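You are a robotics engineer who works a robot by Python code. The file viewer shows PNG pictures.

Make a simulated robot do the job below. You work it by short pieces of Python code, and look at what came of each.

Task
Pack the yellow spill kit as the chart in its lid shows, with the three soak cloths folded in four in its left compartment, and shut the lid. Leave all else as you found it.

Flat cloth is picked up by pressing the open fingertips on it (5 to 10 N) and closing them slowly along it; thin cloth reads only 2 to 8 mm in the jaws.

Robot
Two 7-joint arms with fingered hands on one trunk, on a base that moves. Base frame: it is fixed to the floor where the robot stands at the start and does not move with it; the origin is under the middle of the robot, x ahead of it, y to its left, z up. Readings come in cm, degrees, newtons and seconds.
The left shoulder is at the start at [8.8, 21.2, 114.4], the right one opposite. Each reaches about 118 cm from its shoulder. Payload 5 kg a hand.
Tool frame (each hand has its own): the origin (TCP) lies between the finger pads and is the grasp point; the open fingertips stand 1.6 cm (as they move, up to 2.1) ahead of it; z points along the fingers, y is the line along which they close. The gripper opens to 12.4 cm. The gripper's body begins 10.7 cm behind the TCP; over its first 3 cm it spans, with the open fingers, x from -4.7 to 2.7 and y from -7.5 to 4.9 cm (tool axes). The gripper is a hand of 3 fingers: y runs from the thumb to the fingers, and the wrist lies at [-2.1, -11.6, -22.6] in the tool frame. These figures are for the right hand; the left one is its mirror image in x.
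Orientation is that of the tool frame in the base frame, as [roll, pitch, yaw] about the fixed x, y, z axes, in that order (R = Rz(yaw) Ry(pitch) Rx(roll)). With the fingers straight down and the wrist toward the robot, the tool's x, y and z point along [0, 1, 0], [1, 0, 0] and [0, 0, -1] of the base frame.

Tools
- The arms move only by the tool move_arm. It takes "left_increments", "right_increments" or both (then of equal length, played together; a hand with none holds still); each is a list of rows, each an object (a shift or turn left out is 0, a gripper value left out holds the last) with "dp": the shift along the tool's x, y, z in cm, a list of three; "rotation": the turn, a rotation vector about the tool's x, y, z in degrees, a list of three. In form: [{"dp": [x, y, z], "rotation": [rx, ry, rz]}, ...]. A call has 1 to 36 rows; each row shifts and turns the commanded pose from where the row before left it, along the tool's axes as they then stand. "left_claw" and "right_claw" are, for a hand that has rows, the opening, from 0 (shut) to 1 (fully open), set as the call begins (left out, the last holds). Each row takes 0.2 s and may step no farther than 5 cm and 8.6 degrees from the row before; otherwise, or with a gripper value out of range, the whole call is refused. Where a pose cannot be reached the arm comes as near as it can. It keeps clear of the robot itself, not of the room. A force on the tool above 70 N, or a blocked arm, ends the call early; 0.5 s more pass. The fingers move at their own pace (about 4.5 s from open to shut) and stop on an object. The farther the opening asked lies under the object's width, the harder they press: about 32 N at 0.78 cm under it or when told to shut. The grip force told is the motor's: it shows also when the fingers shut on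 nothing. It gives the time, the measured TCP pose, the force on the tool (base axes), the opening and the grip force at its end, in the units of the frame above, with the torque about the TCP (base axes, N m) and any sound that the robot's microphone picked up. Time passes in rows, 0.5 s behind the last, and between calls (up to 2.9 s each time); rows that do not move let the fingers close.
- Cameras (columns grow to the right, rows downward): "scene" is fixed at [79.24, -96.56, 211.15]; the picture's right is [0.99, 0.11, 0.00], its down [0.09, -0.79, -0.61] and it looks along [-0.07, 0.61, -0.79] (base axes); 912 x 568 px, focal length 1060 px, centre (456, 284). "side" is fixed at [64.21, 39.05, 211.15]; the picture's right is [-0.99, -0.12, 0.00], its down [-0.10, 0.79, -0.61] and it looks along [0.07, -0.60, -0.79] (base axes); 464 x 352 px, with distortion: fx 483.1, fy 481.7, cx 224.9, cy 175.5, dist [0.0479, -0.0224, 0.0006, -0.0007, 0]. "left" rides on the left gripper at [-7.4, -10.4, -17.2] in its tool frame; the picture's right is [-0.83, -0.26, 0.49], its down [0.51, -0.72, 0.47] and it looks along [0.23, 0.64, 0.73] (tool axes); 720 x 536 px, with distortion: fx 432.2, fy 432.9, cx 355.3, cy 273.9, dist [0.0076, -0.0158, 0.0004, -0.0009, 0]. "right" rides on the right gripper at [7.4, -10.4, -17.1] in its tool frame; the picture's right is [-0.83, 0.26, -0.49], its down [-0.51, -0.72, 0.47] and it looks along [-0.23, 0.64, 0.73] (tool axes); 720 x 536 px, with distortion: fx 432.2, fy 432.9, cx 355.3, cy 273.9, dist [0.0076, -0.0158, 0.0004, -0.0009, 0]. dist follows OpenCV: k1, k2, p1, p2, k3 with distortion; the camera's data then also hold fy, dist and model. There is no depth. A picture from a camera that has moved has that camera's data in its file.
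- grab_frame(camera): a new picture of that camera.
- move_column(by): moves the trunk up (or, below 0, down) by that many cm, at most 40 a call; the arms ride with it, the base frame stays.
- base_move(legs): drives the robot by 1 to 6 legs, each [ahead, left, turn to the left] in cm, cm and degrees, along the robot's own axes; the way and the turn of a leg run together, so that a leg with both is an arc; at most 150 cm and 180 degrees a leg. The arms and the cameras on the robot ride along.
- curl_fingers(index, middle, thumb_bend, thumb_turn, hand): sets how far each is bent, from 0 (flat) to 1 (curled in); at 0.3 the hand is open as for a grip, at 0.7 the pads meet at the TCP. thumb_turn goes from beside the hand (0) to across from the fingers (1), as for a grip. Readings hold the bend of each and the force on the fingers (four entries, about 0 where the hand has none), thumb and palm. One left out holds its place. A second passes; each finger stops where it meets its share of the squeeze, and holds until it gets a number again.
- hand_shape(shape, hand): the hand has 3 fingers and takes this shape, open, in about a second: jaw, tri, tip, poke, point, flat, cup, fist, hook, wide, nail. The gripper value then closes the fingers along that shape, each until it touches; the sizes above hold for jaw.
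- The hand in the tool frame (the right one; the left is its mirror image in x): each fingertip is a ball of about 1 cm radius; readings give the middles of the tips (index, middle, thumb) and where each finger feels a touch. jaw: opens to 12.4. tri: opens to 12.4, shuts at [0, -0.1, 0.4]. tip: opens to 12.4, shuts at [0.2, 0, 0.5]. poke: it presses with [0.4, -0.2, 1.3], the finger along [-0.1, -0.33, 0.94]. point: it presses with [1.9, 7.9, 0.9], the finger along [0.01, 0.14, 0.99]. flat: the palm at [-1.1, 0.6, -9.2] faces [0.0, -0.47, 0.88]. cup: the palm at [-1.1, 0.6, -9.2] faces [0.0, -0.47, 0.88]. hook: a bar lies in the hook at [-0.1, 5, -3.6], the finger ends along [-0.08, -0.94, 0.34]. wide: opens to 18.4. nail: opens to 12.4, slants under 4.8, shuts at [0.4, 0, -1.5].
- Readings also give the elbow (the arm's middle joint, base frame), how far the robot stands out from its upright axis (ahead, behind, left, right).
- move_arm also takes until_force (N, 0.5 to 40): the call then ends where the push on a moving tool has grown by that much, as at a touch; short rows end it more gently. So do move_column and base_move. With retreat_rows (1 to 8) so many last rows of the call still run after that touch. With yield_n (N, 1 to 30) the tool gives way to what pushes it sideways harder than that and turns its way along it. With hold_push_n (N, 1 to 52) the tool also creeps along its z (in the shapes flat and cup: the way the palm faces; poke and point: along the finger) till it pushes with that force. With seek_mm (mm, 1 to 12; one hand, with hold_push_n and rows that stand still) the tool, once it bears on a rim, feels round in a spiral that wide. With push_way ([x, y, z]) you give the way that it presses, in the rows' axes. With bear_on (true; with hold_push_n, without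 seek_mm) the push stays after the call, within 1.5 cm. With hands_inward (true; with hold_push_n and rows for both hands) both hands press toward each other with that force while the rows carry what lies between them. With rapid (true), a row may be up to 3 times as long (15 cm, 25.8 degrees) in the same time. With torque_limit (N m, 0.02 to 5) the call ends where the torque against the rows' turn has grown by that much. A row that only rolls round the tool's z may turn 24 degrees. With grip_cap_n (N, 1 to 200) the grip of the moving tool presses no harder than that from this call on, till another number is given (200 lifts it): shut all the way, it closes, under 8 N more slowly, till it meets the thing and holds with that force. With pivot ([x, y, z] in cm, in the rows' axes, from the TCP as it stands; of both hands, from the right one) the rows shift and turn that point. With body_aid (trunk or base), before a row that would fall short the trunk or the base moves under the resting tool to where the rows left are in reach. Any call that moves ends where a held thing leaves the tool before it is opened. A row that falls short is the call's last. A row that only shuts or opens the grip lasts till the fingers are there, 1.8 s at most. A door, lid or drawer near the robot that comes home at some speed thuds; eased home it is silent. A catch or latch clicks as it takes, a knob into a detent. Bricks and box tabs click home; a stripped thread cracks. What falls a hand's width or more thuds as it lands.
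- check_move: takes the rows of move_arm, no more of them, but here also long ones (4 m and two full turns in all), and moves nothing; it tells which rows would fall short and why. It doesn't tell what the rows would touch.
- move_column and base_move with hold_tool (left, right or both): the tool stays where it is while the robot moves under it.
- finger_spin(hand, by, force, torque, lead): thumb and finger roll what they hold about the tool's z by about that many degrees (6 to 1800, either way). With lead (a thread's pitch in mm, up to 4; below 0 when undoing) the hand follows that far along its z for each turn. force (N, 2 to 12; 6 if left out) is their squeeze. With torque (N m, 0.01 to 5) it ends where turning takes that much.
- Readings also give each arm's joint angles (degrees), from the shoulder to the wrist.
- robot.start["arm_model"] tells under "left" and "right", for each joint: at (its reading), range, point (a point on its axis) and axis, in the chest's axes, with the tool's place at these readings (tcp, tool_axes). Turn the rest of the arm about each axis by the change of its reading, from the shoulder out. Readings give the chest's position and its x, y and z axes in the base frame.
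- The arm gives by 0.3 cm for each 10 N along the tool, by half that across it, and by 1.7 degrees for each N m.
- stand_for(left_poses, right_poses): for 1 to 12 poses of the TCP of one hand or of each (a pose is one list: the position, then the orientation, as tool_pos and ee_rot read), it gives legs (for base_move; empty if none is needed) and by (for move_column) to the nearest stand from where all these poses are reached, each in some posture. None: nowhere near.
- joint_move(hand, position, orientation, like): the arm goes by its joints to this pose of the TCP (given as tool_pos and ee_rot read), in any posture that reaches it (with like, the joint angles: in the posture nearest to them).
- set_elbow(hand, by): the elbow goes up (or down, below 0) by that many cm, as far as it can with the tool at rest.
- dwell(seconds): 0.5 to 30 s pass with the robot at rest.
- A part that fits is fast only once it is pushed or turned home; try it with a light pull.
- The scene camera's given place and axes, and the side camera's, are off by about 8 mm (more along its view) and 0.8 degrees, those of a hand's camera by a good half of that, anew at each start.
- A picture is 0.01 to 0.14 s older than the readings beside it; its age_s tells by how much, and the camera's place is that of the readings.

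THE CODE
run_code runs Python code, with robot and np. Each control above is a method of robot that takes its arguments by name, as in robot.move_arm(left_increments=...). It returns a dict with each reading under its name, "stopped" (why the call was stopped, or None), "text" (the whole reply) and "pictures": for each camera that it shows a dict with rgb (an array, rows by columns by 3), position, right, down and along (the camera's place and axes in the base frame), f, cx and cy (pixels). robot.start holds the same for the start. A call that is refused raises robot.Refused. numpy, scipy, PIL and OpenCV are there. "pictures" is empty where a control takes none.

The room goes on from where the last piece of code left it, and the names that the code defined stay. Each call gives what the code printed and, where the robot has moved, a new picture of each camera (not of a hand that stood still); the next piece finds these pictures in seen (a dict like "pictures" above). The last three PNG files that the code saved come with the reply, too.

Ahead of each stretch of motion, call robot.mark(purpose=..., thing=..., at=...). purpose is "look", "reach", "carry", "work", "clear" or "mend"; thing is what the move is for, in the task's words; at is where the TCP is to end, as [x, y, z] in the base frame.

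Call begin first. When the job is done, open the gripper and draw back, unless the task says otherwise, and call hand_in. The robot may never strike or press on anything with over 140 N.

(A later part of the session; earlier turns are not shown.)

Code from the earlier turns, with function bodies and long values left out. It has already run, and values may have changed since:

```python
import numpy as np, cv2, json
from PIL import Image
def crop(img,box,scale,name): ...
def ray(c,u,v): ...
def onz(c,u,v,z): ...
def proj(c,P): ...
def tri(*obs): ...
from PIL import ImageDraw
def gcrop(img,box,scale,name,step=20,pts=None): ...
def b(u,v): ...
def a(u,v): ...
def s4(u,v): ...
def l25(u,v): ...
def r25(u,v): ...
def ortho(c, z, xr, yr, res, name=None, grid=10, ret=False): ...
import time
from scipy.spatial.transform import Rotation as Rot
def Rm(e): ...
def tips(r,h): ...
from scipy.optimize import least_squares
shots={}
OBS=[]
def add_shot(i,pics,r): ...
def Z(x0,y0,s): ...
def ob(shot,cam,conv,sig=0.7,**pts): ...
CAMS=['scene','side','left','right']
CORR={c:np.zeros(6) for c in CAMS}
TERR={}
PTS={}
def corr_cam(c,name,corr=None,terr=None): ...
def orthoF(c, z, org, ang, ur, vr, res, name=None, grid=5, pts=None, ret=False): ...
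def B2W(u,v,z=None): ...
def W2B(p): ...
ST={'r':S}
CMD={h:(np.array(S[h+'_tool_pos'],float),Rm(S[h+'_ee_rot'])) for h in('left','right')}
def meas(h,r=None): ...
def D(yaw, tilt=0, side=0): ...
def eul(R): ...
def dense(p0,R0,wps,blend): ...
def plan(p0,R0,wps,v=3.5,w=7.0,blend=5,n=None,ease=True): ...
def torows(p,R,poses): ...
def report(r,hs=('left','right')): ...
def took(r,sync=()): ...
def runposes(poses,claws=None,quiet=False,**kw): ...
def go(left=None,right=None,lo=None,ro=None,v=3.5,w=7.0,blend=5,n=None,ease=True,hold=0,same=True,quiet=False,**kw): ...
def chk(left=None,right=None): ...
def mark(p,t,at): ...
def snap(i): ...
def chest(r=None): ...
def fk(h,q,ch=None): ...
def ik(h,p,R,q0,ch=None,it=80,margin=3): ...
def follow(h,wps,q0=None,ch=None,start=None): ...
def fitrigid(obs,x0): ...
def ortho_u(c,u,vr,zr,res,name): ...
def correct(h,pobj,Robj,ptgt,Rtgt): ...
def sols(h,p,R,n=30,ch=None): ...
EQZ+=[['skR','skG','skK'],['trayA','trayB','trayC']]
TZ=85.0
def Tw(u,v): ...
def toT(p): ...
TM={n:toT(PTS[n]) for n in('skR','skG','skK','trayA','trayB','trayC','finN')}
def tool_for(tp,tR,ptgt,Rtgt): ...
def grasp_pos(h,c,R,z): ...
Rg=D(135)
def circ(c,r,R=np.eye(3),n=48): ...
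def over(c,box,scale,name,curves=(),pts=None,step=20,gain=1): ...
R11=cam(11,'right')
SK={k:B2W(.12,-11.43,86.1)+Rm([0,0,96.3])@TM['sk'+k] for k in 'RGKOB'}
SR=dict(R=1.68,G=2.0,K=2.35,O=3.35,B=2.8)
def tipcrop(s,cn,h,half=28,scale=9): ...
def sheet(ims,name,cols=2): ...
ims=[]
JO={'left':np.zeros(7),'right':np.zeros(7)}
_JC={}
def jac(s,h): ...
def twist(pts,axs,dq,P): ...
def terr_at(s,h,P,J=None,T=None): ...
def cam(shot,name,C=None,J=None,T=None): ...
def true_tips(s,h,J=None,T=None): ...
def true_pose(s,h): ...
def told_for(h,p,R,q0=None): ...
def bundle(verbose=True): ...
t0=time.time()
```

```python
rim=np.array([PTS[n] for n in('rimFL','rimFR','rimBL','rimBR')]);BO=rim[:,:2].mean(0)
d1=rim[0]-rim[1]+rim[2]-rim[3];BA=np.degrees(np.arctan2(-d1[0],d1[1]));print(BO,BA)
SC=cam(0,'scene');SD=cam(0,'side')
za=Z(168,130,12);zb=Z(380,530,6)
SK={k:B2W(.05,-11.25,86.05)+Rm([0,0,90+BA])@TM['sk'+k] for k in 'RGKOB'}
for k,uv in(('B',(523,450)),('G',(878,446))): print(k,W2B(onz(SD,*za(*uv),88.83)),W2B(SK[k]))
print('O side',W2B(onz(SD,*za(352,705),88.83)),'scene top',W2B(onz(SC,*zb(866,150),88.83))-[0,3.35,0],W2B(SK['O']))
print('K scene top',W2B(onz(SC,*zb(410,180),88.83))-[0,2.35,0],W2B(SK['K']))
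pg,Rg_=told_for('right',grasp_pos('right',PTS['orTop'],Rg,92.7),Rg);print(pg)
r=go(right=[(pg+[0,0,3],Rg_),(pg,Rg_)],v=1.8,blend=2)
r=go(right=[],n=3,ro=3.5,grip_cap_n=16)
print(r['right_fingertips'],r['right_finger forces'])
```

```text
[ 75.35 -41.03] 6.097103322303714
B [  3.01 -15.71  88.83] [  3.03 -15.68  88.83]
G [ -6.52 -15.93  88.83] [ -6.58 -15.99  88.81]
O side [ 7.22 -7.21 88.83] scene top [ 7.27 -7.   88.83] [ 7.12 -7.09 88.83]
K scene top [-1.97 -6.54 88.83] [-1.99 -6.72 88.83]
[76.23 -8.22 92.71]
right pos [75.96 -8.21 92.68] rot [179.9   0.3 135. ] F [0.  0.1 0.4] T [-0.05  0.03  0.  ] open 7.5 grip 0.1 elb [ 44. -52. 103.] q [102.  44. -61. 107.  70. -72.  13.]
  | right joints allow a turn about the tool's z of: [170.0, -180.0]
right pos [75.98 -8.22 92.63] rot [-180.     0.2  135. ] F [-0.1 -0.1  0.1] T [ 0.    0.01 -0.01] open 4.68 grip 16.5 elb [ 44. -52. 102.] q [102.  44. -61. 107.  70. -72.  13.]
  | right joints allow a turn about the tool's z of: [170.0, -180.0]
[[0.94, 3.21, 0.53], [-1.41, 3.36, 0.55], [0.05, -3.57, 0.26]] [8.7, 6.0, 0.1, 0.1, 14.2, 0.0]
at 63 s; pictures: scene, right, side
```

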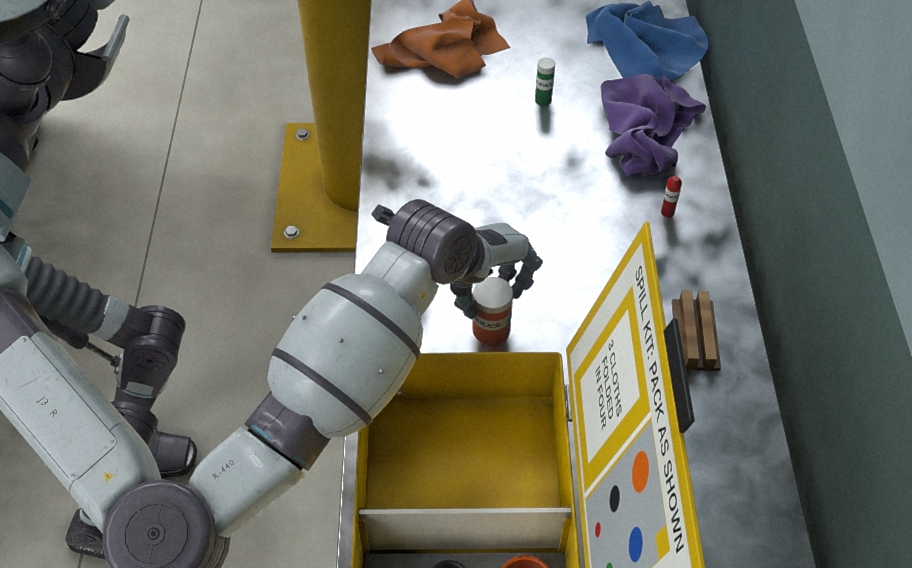

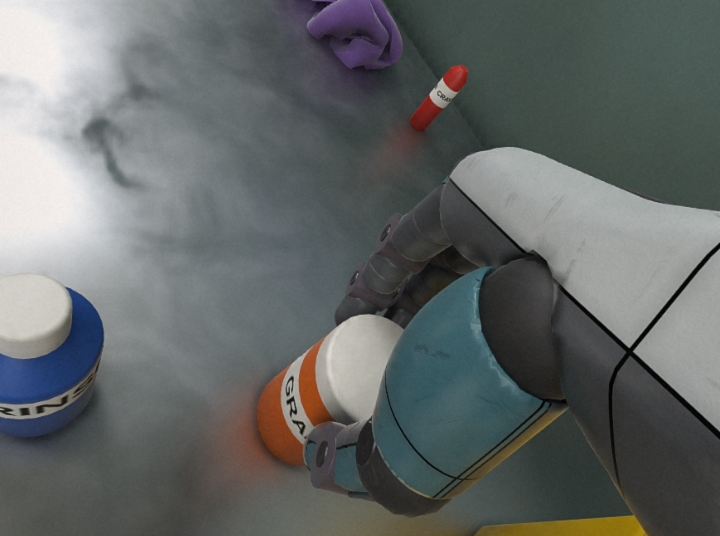

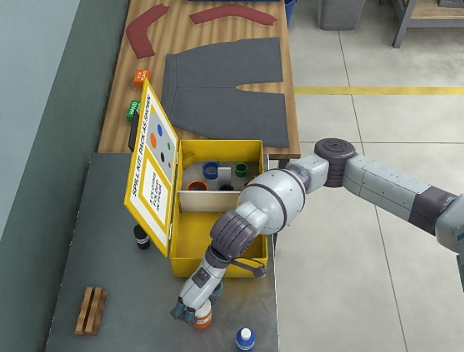

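```python
snap(12)
def sync(*hs):
    for h in hs or('left','right'): CMD[h]=meas(h)
sync('right')
SK['O']=B2W(7.2,-7.05,88.83);SK['K']=B2W(-1.97,-6.62,88.83);SK['B']=B2W(3.02,-15.68,88.83);SK['G']=B2W(-6.55,-15.94,88.83);SK['R']=B2W(-8.87,-8.3,88.83)
def inhand(s,h,pb):
    p,R=true_pose(s,h);return R.T@(np.array(pb)-p),R.T@np.array([0,0,1.])
ihb,iha=inhand(12,'right',[*PTS['orTop'][:2],TZ-.05]);print(ihb,iha)
def place_pose(h,ihb,R,pb):
    return told_for(h,np.array(pb)-R@ihb,R)
pp,Rp=place_pose('right',ihb,D(162),SK['O']+[0,0,1.0]);print(pp)
mark('carry','orange jar',pp-[0,0,3.7])
r=go(right=[(CMD['right'][0]+[0,0,13.5],),((78,-35,107),D(157)),(pp+[-.5,0,9],Rp),(pp,Rp)],v=3.3,w=6,blend=4)
```

```text
[-0.45  0.01  7.67] [-0.  0. -1.]
[ 82.68 -47.5   97.57]
right pos [ 82.63 -47.53  97.65] rot [-180.     0.   161.6] F [-0.2 -0.2 -1.3] T [ 0.02 -0.02 -0.01] open 4.65 grip 15.6 elb [ 39. -58. 108.] q [106.  54. -49.  64. 102. -92. -62.]
  | right joints allow a turn about the tool's z of: [240.0, -50.0]
at 67 s; pictures: scene, right, side
```

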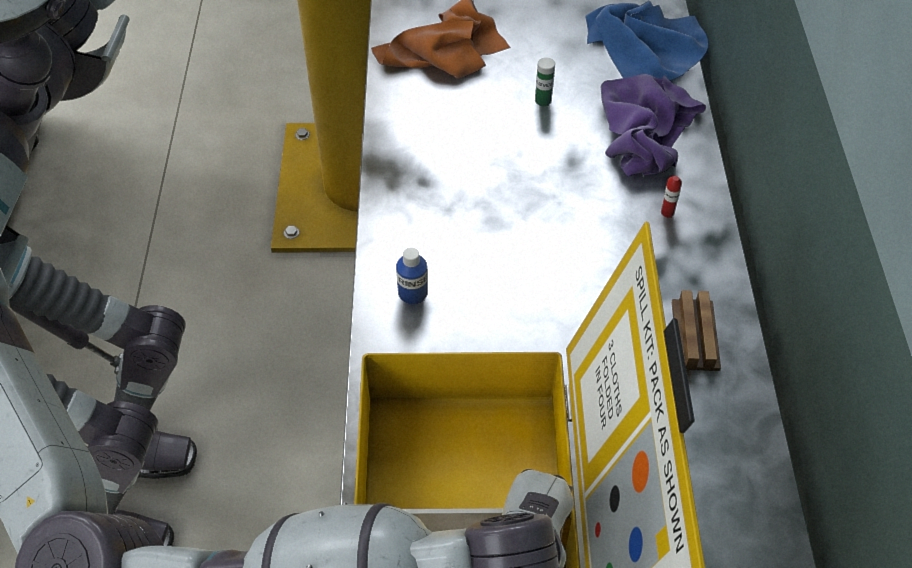

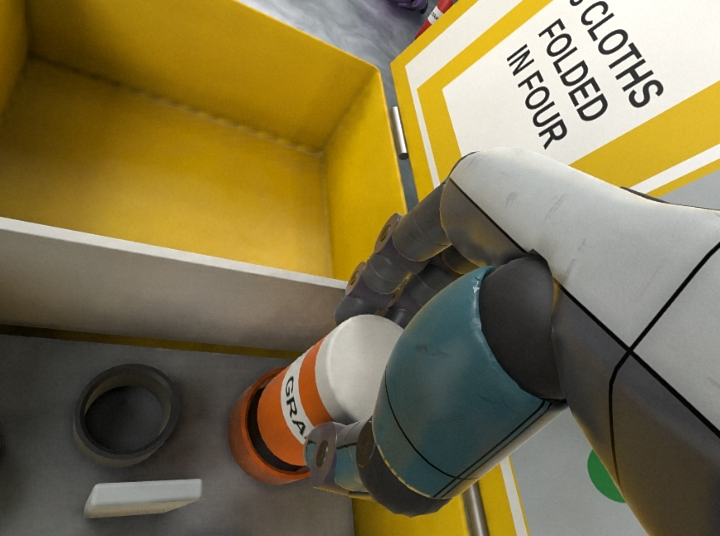

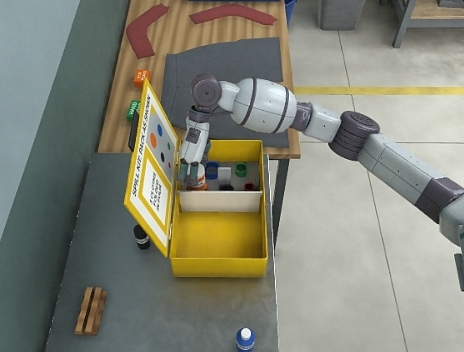

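```python
snap(13);sync('right')
c=cam(13,'right');p,R=true_pose(13,'right');pb=p+R@ihb;print(W2B(pb),W2B(SK['O']))
over(c,(50,300,410,520),3.6,'a.png',[circ(SK['O'],3.35),circ(SK['K'],2.35),circ(pb,2.6),circ(pb+[0,0,8.8],2.7)],gain=1.5)
```

```text
[ 7.15 -7.07 89.91] [ 7.2  -7.05 88.83]
at 67 s; pictures: a.png
```

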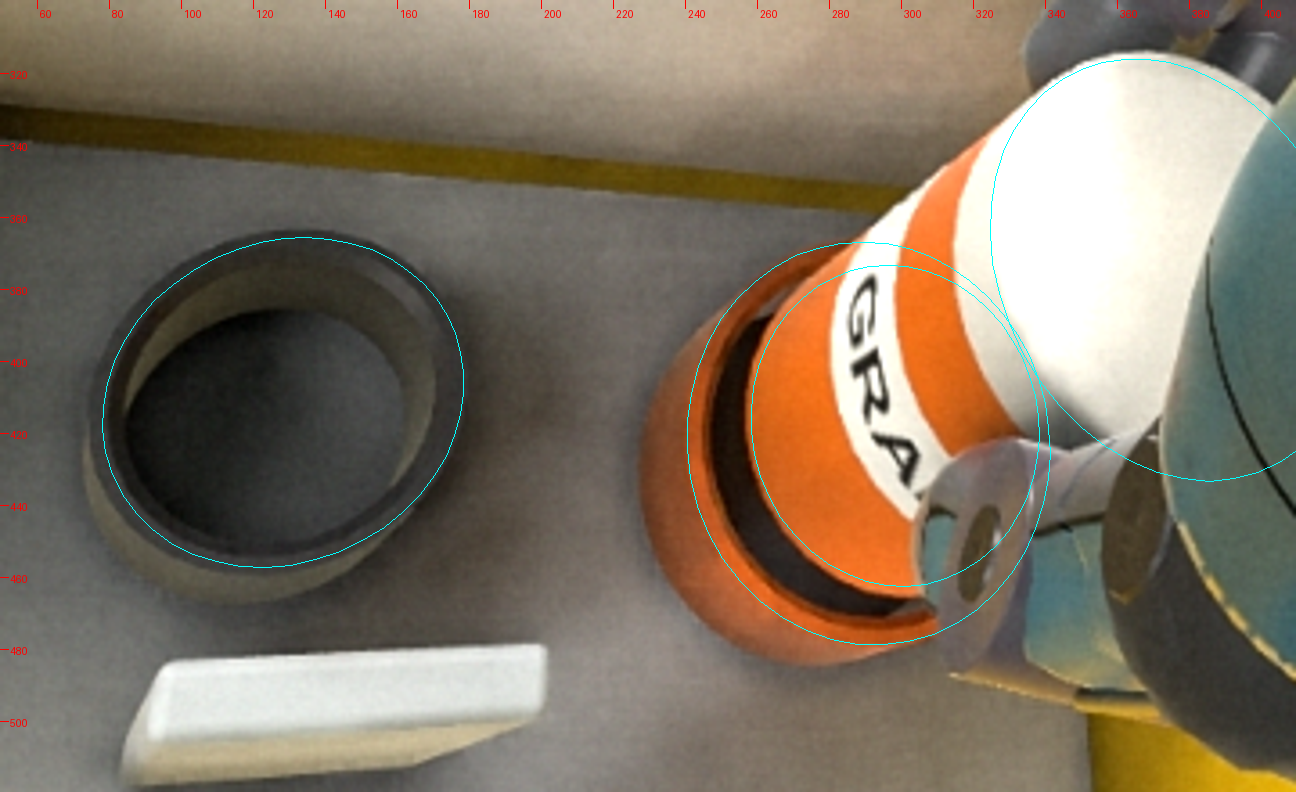

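```python
r=go(right=[(CMD['right'][0]+[0.03,.08,-4.3],)],v=.4,ease=False,until_force=4)
print(r['right_finger forces'])
```

```text
STOPPED: stopped in row 10 (right hand): the force on the tool changed by as much as was asked; the commanded pose now lies on the row's line, as far along as the tool got
right pos [ 82.69 -47.52  94.43] rot [179.8   0.  161.4] F [ 0.7 -2.5 -0.5] T [ 0.08  0.02 -0.09] open 4.62 grip 15.8 elb [ 38. -58. 106.] q [103.  54. -49.  65. 102. -90. -63.]
  | right joints allow a turn about the tool's z of: [240.0, -100.0] | stopped in row 10 (right hand): the force on the tool changed by as much as was asked; the commanded pose now lies on the row's line, as far along as the tool got
  off target right [ 0.03 -0.07  1.08]
[9.8, 8.3, 0.0, 0.0, 15.1, 0.0]
at 70 s; pictures: scene, right, side
```

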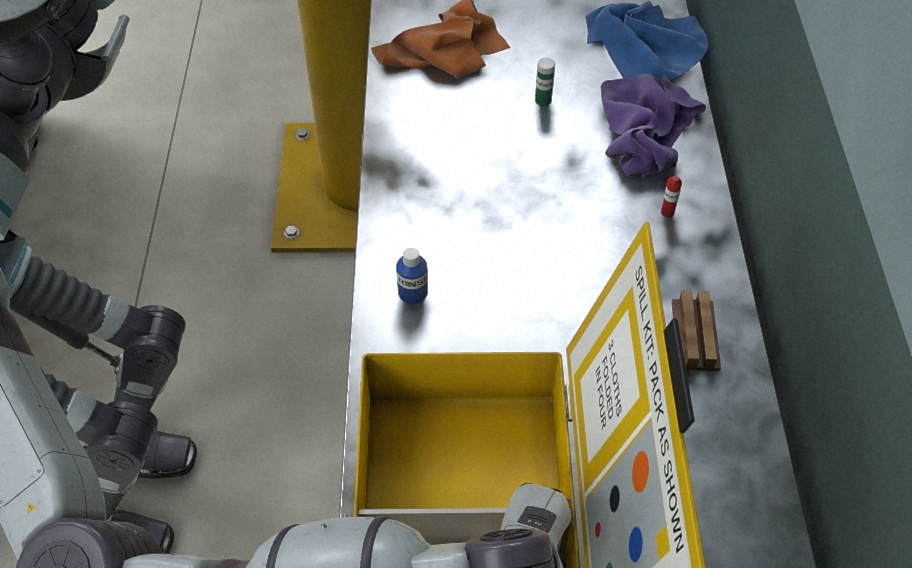

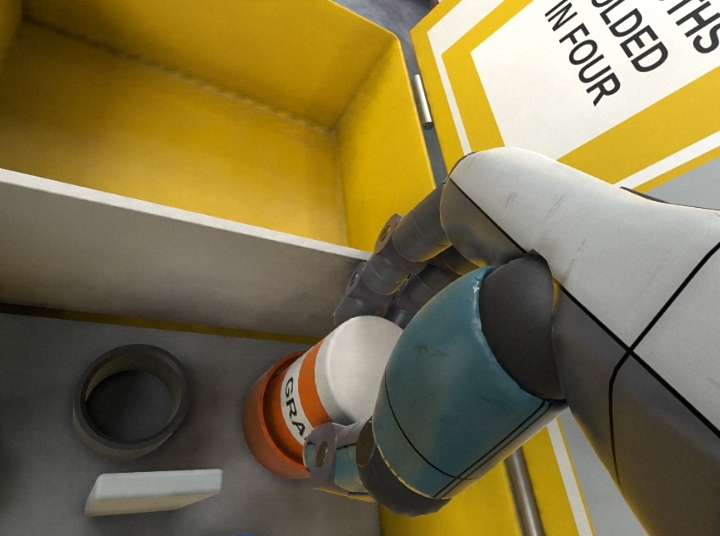

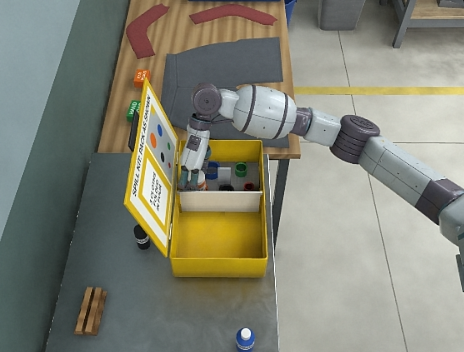

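```python
p,R=CMD['right']
mark('clear','orange jar',p+[0,0,8])
r=go(right=[(p+R@np.array([0,-.4,-.3]),)],ro=5.9,n=2,ease=False,hold=1)
print(r['right_finger forces'])
Rg=D(100);pg,Rg_=told_for('right',grasp_pos('right',PTS['blueTop'],Rg,93.55),Rg)
mark('reach','blue bottle',pg)
p=CMD['right'][0]
r=go(right=[(p+[0,0,7],),((76,-36,104),D(145)),((65,-8,101),Rg_),(pg+[0,0,3.5],Rg_)],v=3.8,w=7,blend=3.5)
sync('right')
```

```text
right pos [ 82.53 -47.87  94.8 ] rot [-180.     0.   161.6] F [-0.6 -2.  -0.1] T [ 0.04 -0.04 -0.04] open 5.71 grip 0.1 elb [ 38. -58. 106.] q [103.  54. -49.  64. 102. -91. -63.]
  | right joints allow a turn about the tool's z of: [240.0, -90.0]
[1.6, 0.2, 0.0, 0.0, 0.0, 0.0]
right pos [64.17 -2.35 96.94] rot [-179.8    0.2   99.9] F [ 0.  -0.2 -0.1] T [0.03 0.   0.02] open 5.91 grip 0.1 elb [ 48. -48. 105.] q [107.  37. -65. 128.  52. -99.  68.]
  | right joints allow a turn about the tool's z of: [100.0, -240.0]
at 75 s; pictures: scene, right, side
```

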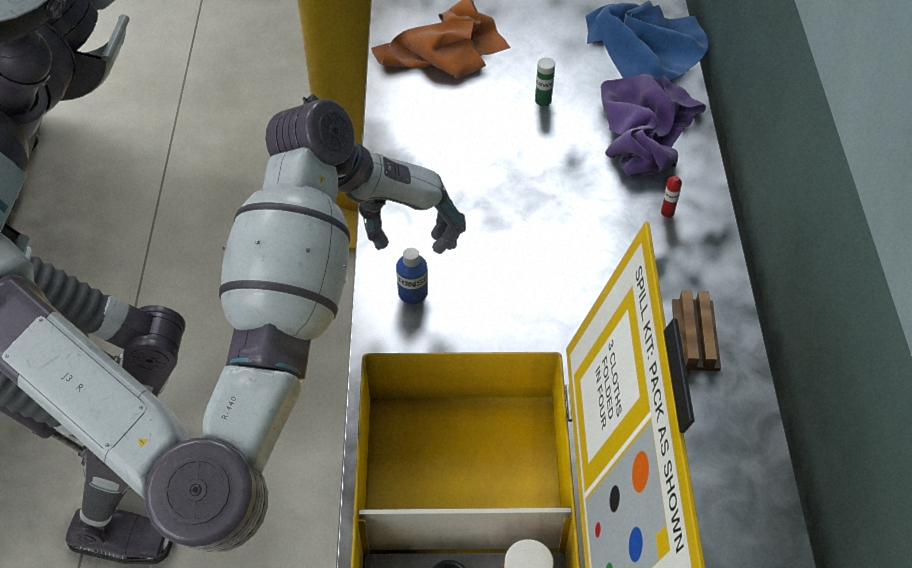

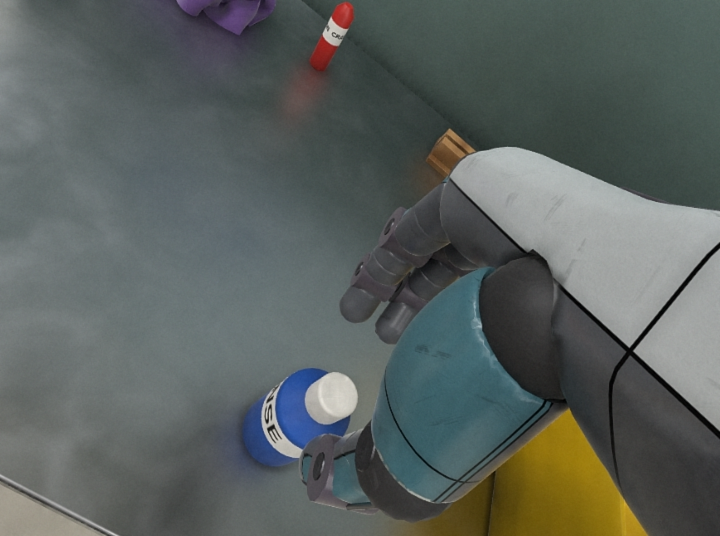

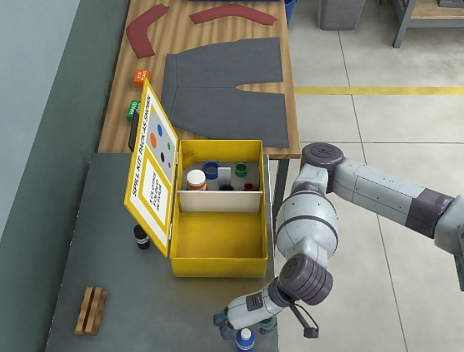

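```python
snap(14)
c=cam(14,'right')
over(c,(220,340,400,490),5,'a.png',[circ(PTS['blueTop'],1.15),circ([*PTS['blueTop'][:2],TZ],2.2),circ([*PTS['blueTop'][:2],92.3],1.15)],gain=1.2)
jt=np.array([*SK['O'][:2],86.05+8.8])
over(SD,(168,150,234,205),10,'b.png',[circ(jt,2.7)],step=10)
over(SC,(480,520,580,568),8,'c.png',[circ(jt,2.7)],step=10)
```

```text
at 75 s; pictures: a.png, b.png, c.png
```

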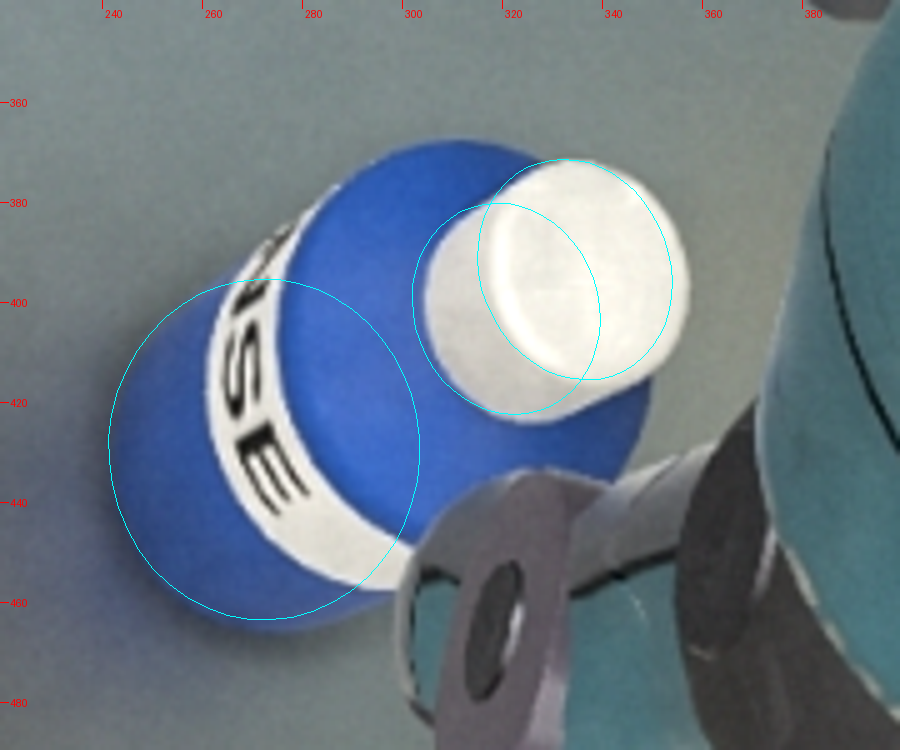

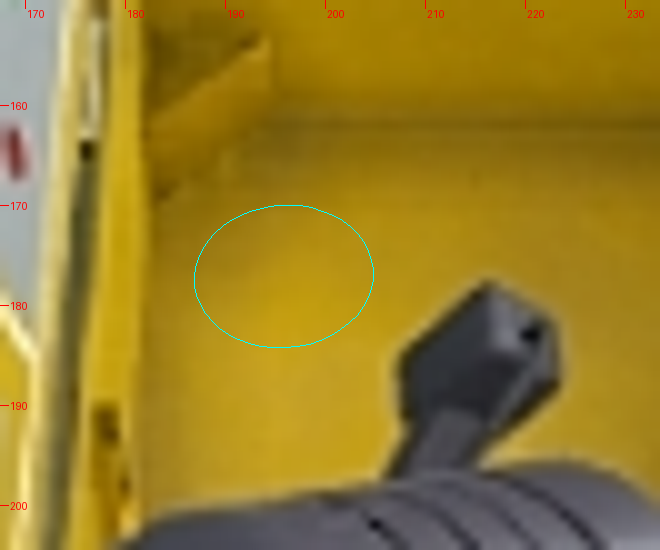

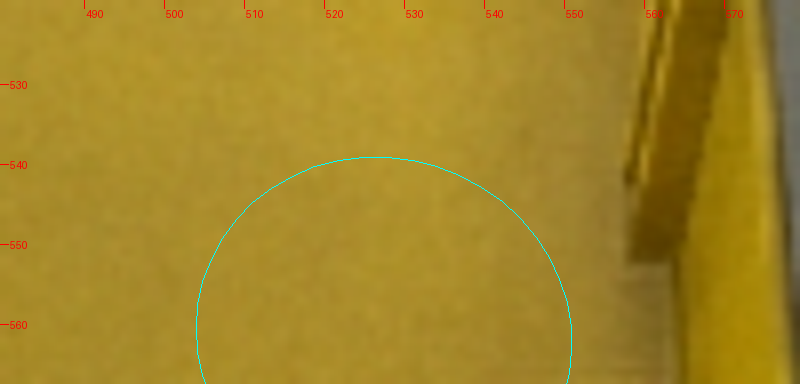

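```python
over(cam(14,'side'),(168,150,234,205),10,'b.png',[circ(jt,2.7)],step=10)
over(cam(14,'scene'),(480,520,580,568),8,'c.png',[circ(jt,2.7)],step=10)
pbl=PTS['blueTop']+[0,-.12,0]
pg,Rg_=told_for('right',grasp_pos('right',pbl,Rg,93.45),Rg)
r=go(right=[(pg,Rg_)],ro=3.8,v=1.0)
r=go(right=[],n=3,ro=0,grip_cap_n=14)
print(r['right_fingertips'],r['right_finger forces'])
```

```text
right pos [64.39 -2.59 93.48] rot [-179.8    0.2   99.9] F [-0.3 -0.3  0.1] T [ 0.05 -0.02  0.02] open 3.92 grip 0.0 elb [ 47. -48. 103.] q [104.  38. -66. 128.  49. -96.  68.]
  | right joints allow a turn about the tool's z of: [100.0, -240.0]
right pos [64.41 -2.58 93.49] rot [-179.9    0.2   99.9] F [-0.2 -0.4  1.6] T [ 0.03 -0.1   0.03] open 1.6 grip 10.4 elb [ 47. -48. 103.] q [104.  38. -66. 128.  49. -96.  68.]
  | right joints allow a turn about the tool's z of: [100.0, -240.0]
[[0.91, 1.27, 0.49], [-1.58, 1.67, 0.47], [0.02, -2.23, 0.27]] [4.5, 3.7, 0.0, 0.0, 8.0, 0.0]
at 79 s; pictures: scene, right, side, b.png, c.png
```

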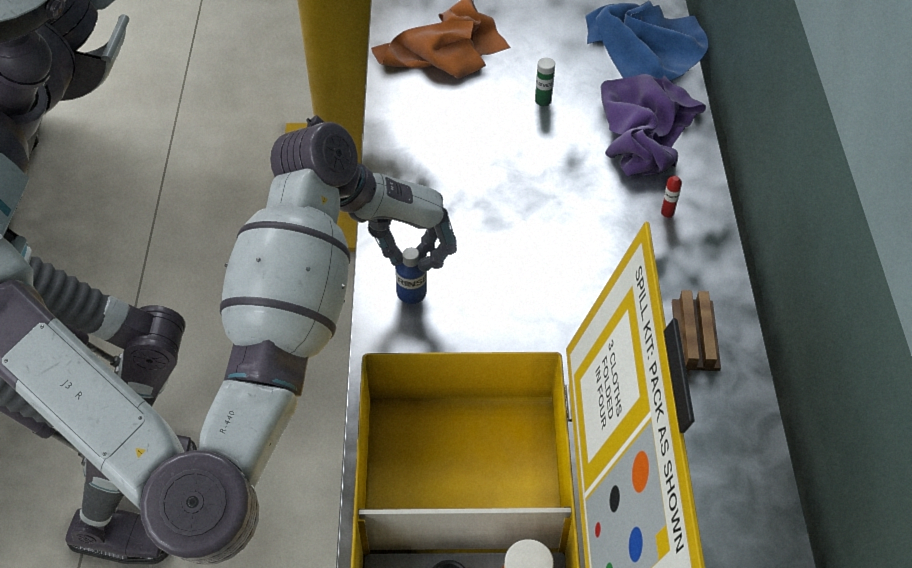

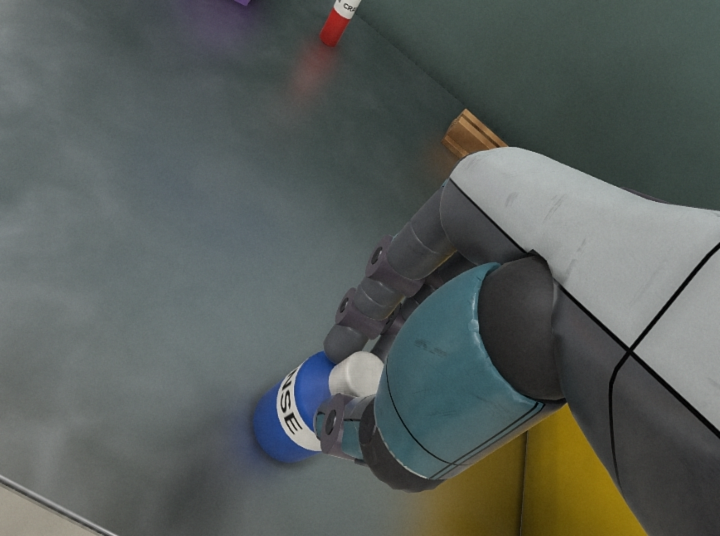

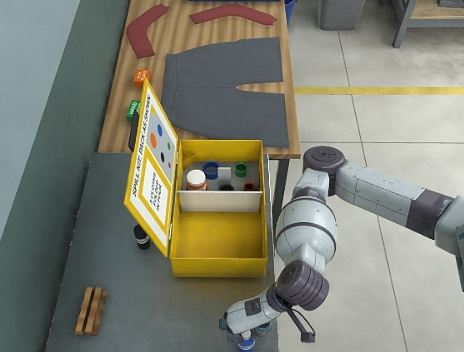

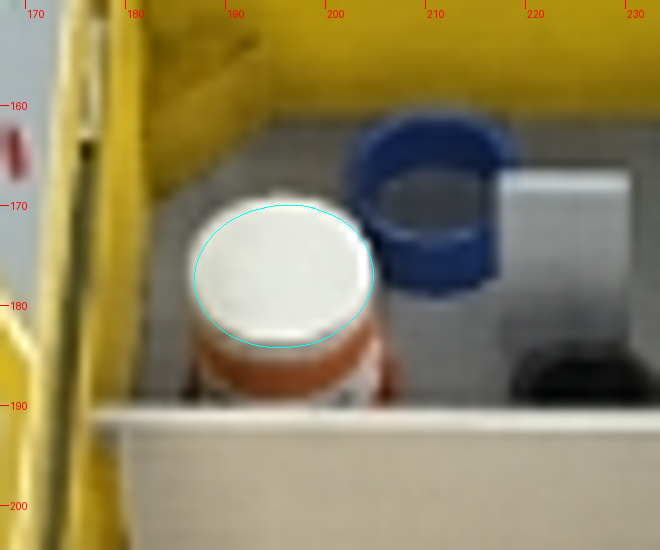

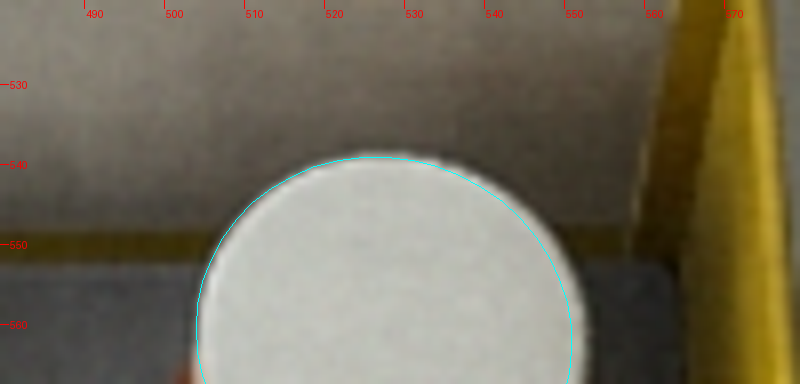

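```python
snap(15);sync('right')
ihb,iha=inhand(15,'right',[*pbl[:2],TZ-.02]);print(ihb)
pp,Rp=place_pose('right',ihb,D(100),SK['B']+[0,0,1.0]);print(pp)
mark('carry','blue bottle',pp-[0,0,3.7])
r=go(right=[(CMD['right'][0]+[0,0,14.5],),((73,-35,108.5),),(pp+[0,0,10],Rp),(pp,Rp)],v=3.2,w=6,blend=4)
print(r['right_fingertips'],r['right_finger forces'])
```

```text
[-0.23 -0.13  8.51]
[ 79.93 -56.37  98.44]
right pos [ 79.8  -56.32  98.34] rot [179.6   0.   99.7] F [ 0.1  0.  -0.9] T [0.   0.04 0.02] open 1.51 grip 13.5 elb [ 26. -66. 109.] q [100.  72. -52.  87.  80. -68.   2.]
  | right joints allow a turn about the tool's z of: [180.0, -100.0]
[[0.91, 1.27, 0.49], [-1.58, 1.47, 0.45], [-0.01, -2.14, 0.34]] [8.5, 3.1, 0.0, 0.1, 11.2, 0.1]
at 84 s; pictures: scene, right, side
```

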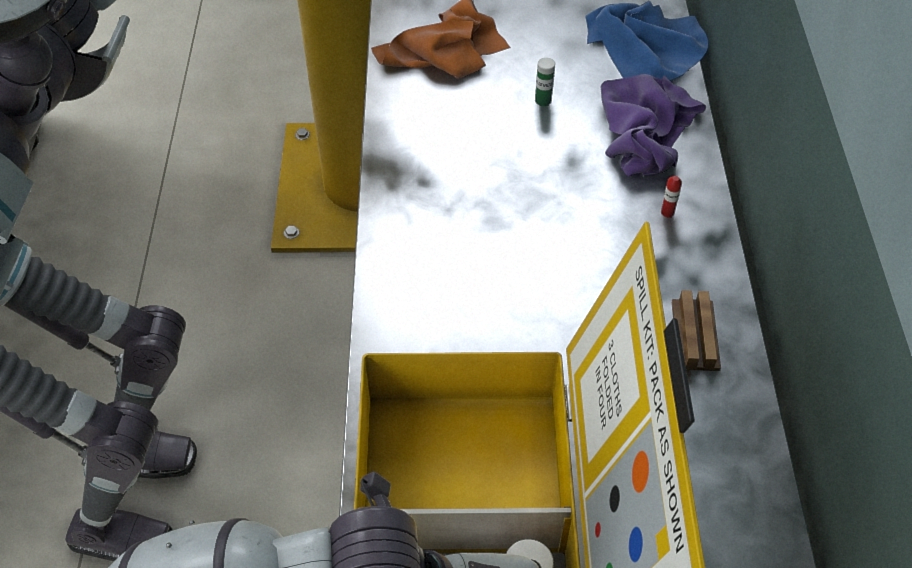

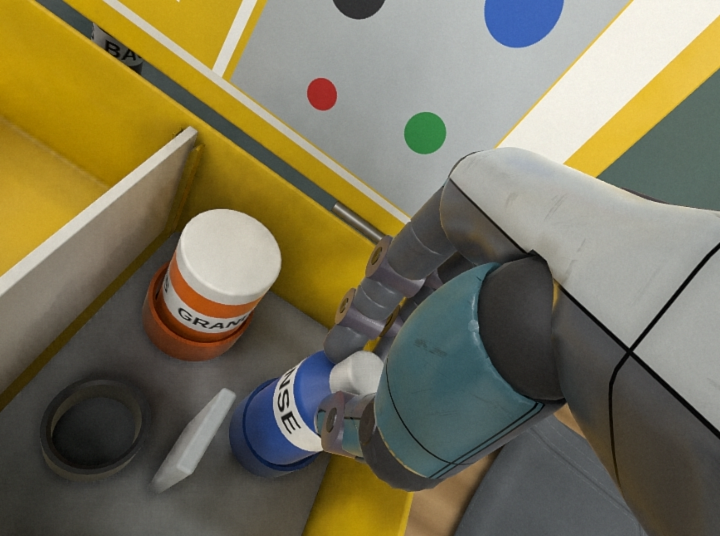

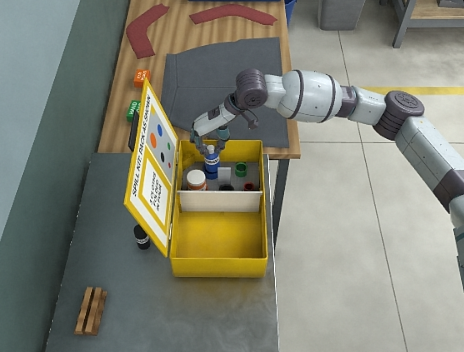

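```python
snap(16);sync('right')
c=cam(16,'right');p,R=true_pose(16,'right');pb=p+R@ihb;print(W2B(pb),W2B(SK['B']))
over(c,(200,320,400,500),5,'a.png',[circ(SK['B'],2.8),circ(pb,2.2),circ(pb+[0,0,8.9],1.15)],gain=1.5)
over(cam(16,'side'),(180,135,250,195),12,'b.png',[circ(SK['B'],2.8),circ(pb,2.2),circ(pb+[0,0,8.9],1.15)],gain=1.5,step=10)
```

```text
[  2.96 -15.61  89.72] [  3.02 -15.68  88.83]
at 84 s; pictures: a.png, b.png
```

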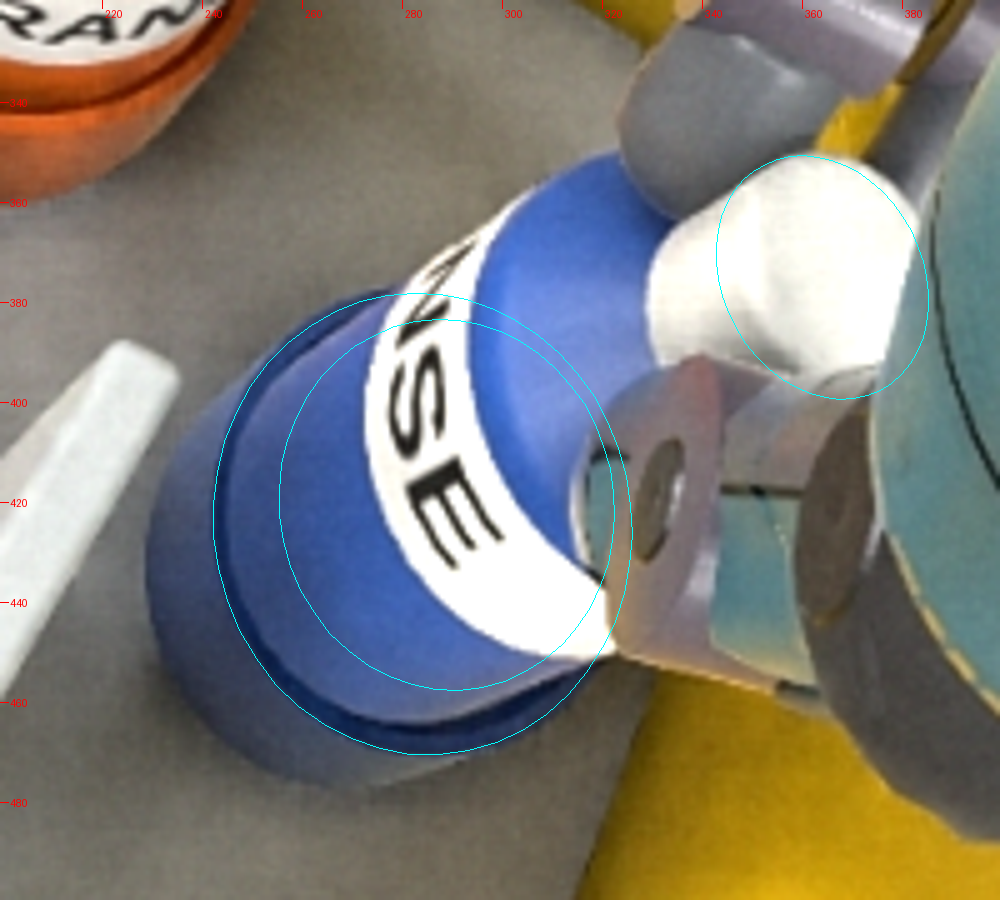

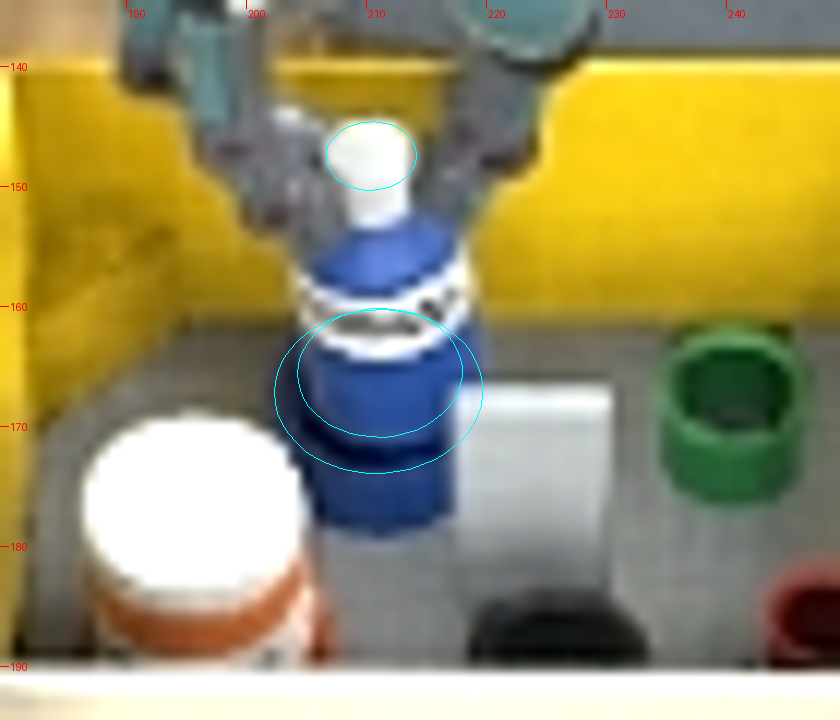

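```python
def fitc(c,conv,pts,z,r=None):
    P=np.array([onz(c,*conv(*p),z)[:2] for p in pts])
    s=least_squares(lambda x:np.linalg.norm(P-x[:2],axis=1)-(r if r else x[2]),np.r_[P.mean(0),r or 2])
    return np.r_[s.x[:2],z],(r or s.x[2]),s.fun.round(2)
z_=Z(200,320,5)
for rr in(None,2.25):
    fb=fitc(c,z_,[(229,510),(250,630),(310,698),(400,722),(480,708),(250,402),(235,570)],pb[2],rr);print(W2B(fb[0]),fb[1:])
print(W2B(SK['B']))
ft=fitc(c,z_,[(812,152),(750,172),(735,260),(760,330),(880,172),(915,215)],pb[2]+8.9,1.15);print(W2B(ft[0]),ft[1:])
```

```text
[  2.58 -15.26  89.72] (np.float64(2.376472452251086), array([-0.07,  0.04,  0.07, -0.02, -0.02,  0.05, -0.06]))
[  2.43 -15.2   89.72] (2.25, array([-0.06,  0.02,  0.05, -0.  ,  0.05,  0.14, -0.07]))
[  3.02 -15.68  88.83]
[  3.11 -15.7   98.62] (1.15, array([-0.03,  0.05, -0.04, -0.03, -0.  , -0.04]))
at 84 s; pictures: none, as the robot has not moved
```

```python
def upright(h,pb,pt,target):
    a=np.array(pt)-np.array(pb);a/=np.linalg.norm(a);ax=np.cross(a,[0,0,1.]);n=np.linalg.norm(ax)
    dR=Rot.from_rotvec(ax/max(n,1e-9)*np.arcsin(n)).as_matrix();p,R=CMD[h]
    return np.array(target)+dR@(p-np.array(pb)),dR@R
p1,R1=upright('right',B2W(2.48,-15.22,89.75),B2W(3.1,-15.7,98.62),SK['B']+[0,0,.7]);print(p1,eul(R1))
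r=go(right=[(p1,R1)],v=.4,w=1.8,quiet=True)
r=go(right=[(p1+[0,0,-4.0],)],v=.4,ease=False,until_force=3)
print(r['right_finger forces'])
```

```text
[ 79.74 -56.32  98.13] [175.8    3.33  99.59]
STOPPED: stopped in row 10 (right hand): the force on the tool changed by as much as was asked; the commanded pose now lies on the row's line, as far along as the tool got
right pos [ 79.77 -56.37  94.89] rot [176.1   3.2  99.6] F [-0.1  0.2  0.2] T [-0.01  0.   -0.02] open 1.51 grip 13.9 elb [ 24. -66. 109.] q [ 95.  74. -52.  91.  77. -60.   4.]
  | right joints allow a turn about the tool's z of: [170.0, -160.0] | stopped in row 10 (right hand): the force on the tool changed by as much as was asked; the commanded pose now lies on the row's line, as far along as the tool got
  off target right [ 0.03 -0.05  0.76]
[8.9, 3.5, 0.0, 0.0, 11.4, 0.0]
at 88 s; pictures: scene, right, side
```

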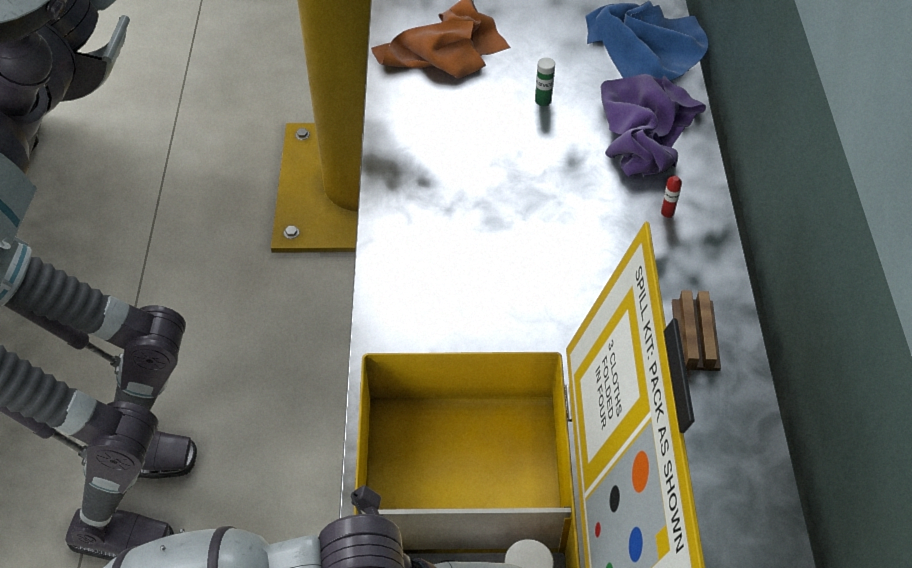

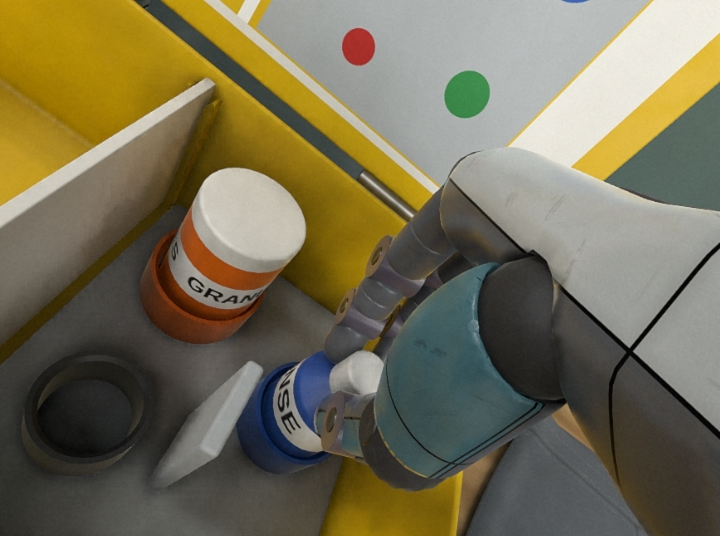

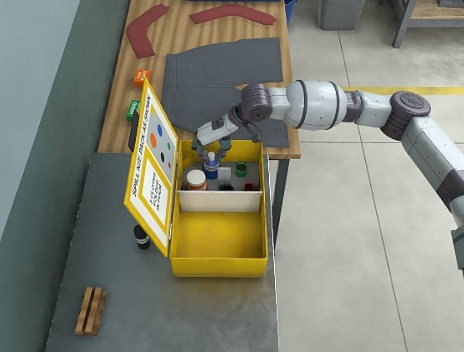

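```python
Rg=D(122);pg,Rg_=told_for('right',grasp_pos('right',PTS['grTop'],Rg,92.2),Rg,[120,-5,-80,60,60,-80,50])
p=CMD['right'][0]
path=[(p+[0,0,7],),((73,-36,104),D(105)),((79,30,100),Rg_),(pg+[0,0,4.5],Rg_)]
t=chk(right=path+[(pg,)])['text']
if 'every row' in t:
    mark('clear','blue bottle',p+[0,0,7])
    r=go(right=[],ro=3.4,n=2,quiet=True)
    mark('reach','green tube',pg)
    r=go(right=path,ro=4.6,v=4.3,w=7,blend=3.5)
    sync('right')
```

```text
every row is in reach
right fingertips at the last pose, as now bent (base frame): [[82.6, 42.4, 91.5], [84.1, 40.4, 91.6], [80.2, 39.8, 91.7]]
right pos [81.85 40.96 96.42] rot [-179.8    0.2  121.9] F [-0.3 -0.5  0.4] T [ 0.05 -0.03  0.02] open 4.26 grip 0.1 elb [ 55.  -7. 115.] q [124. -13. -84.  57.  64. -66.  42.]
  | right joints allow a turn about the tool's z of: [40.0, -60.0]
at 95 s; pictures: scene, right, side
```

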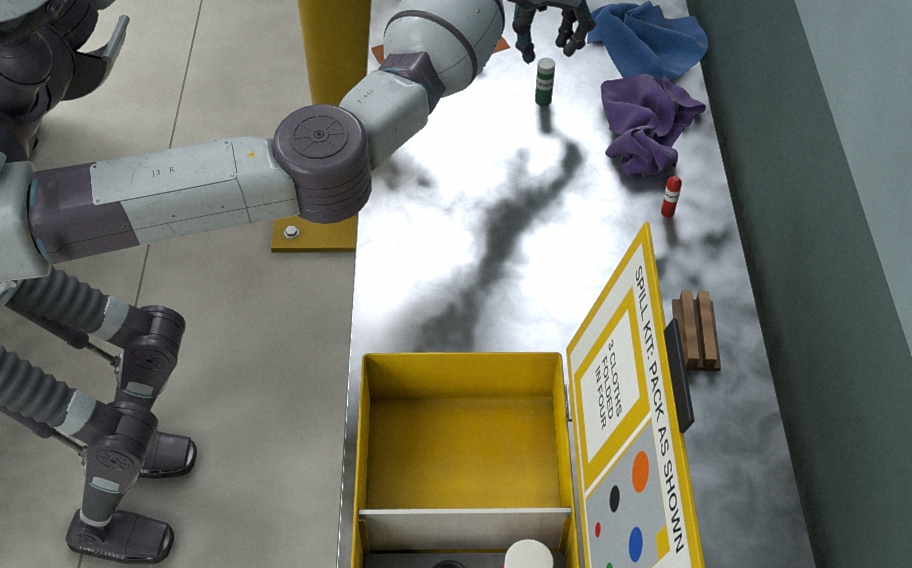

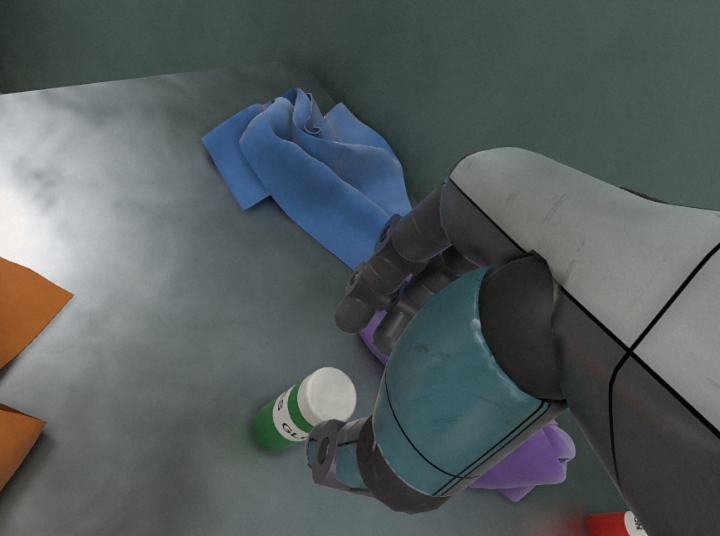

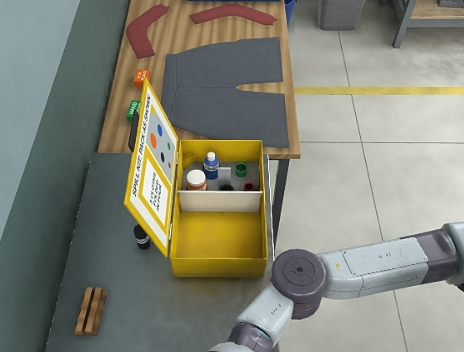

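```python
snap(17);c=cam(17,'right')
print('table end',[onz(c,u,v,TZ) for u,v in((0,93),(280,62))])
m=(c['rgb'].min(2)>150)&(np.ptp(c['rgb'].astype(int),axis=2)<25);m[:360]=0;m[430:]=0;m[:,:290]=0;m[:,365:]=0
vv,uu=np.nonzero(m);print(onz(c,uu.mean(),vv.mean(),PTS['grTop'][2]-.3),PTS['grTop'])
r=go(right=[(pg,Rg_)],v=1.2)
r=go(right=[],n=3,ro=0,grip_cap_n=12)
print(r['right_fingertips'],r['right_finger forces'])
over(c,(230,340,400,470),5,'a.png',[circ(PTS['grTop'],1.45),circ([*PTS['grTop'][:2],TZ],1.4)],gain=1.2)
```

```text
table end [array([77.4 , 70.61, 85.  ]), array([104.1 ,  73.05,  85.  ])]
[81.83 41.08 93.05] [81.76 40.97 93.35]
right pos [82.01 40.98 92.15] rot [179.9  -0.3 121.4] F [ 0.  -0.2  0.1] T [0.02 0.02 0.01] open 4.26 grip 0.1 elb [ 55.  -7. 113.] q [121. -13. -86.  57.  61. -64.  44.]
  | right joints allow a turn about the tool's z of: [40.0, -60.0]
right pos [81.99 41.01 92.23] rot [179.9  -0.3 121.4] F [0.1 0.2 0.9] T [ 0.    0.   -0.01] open 1.79 grip 8.1 elb [ 55.  -7. 113.] q [121. -13. -85.  57.  61. -64.  44.]
  | right joints allow a turn about the tool's z of: [40.0, -60.0]
[[0.84, 1.74, 0.65], [-1.59, 1.77, 0.54], [-0.15, -2.35, 0.33]] [6.8, 1.9, 0.0, 0.0, 9.2, 0.1]
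at 98 s; pictures: scene, right, side, a.png
```

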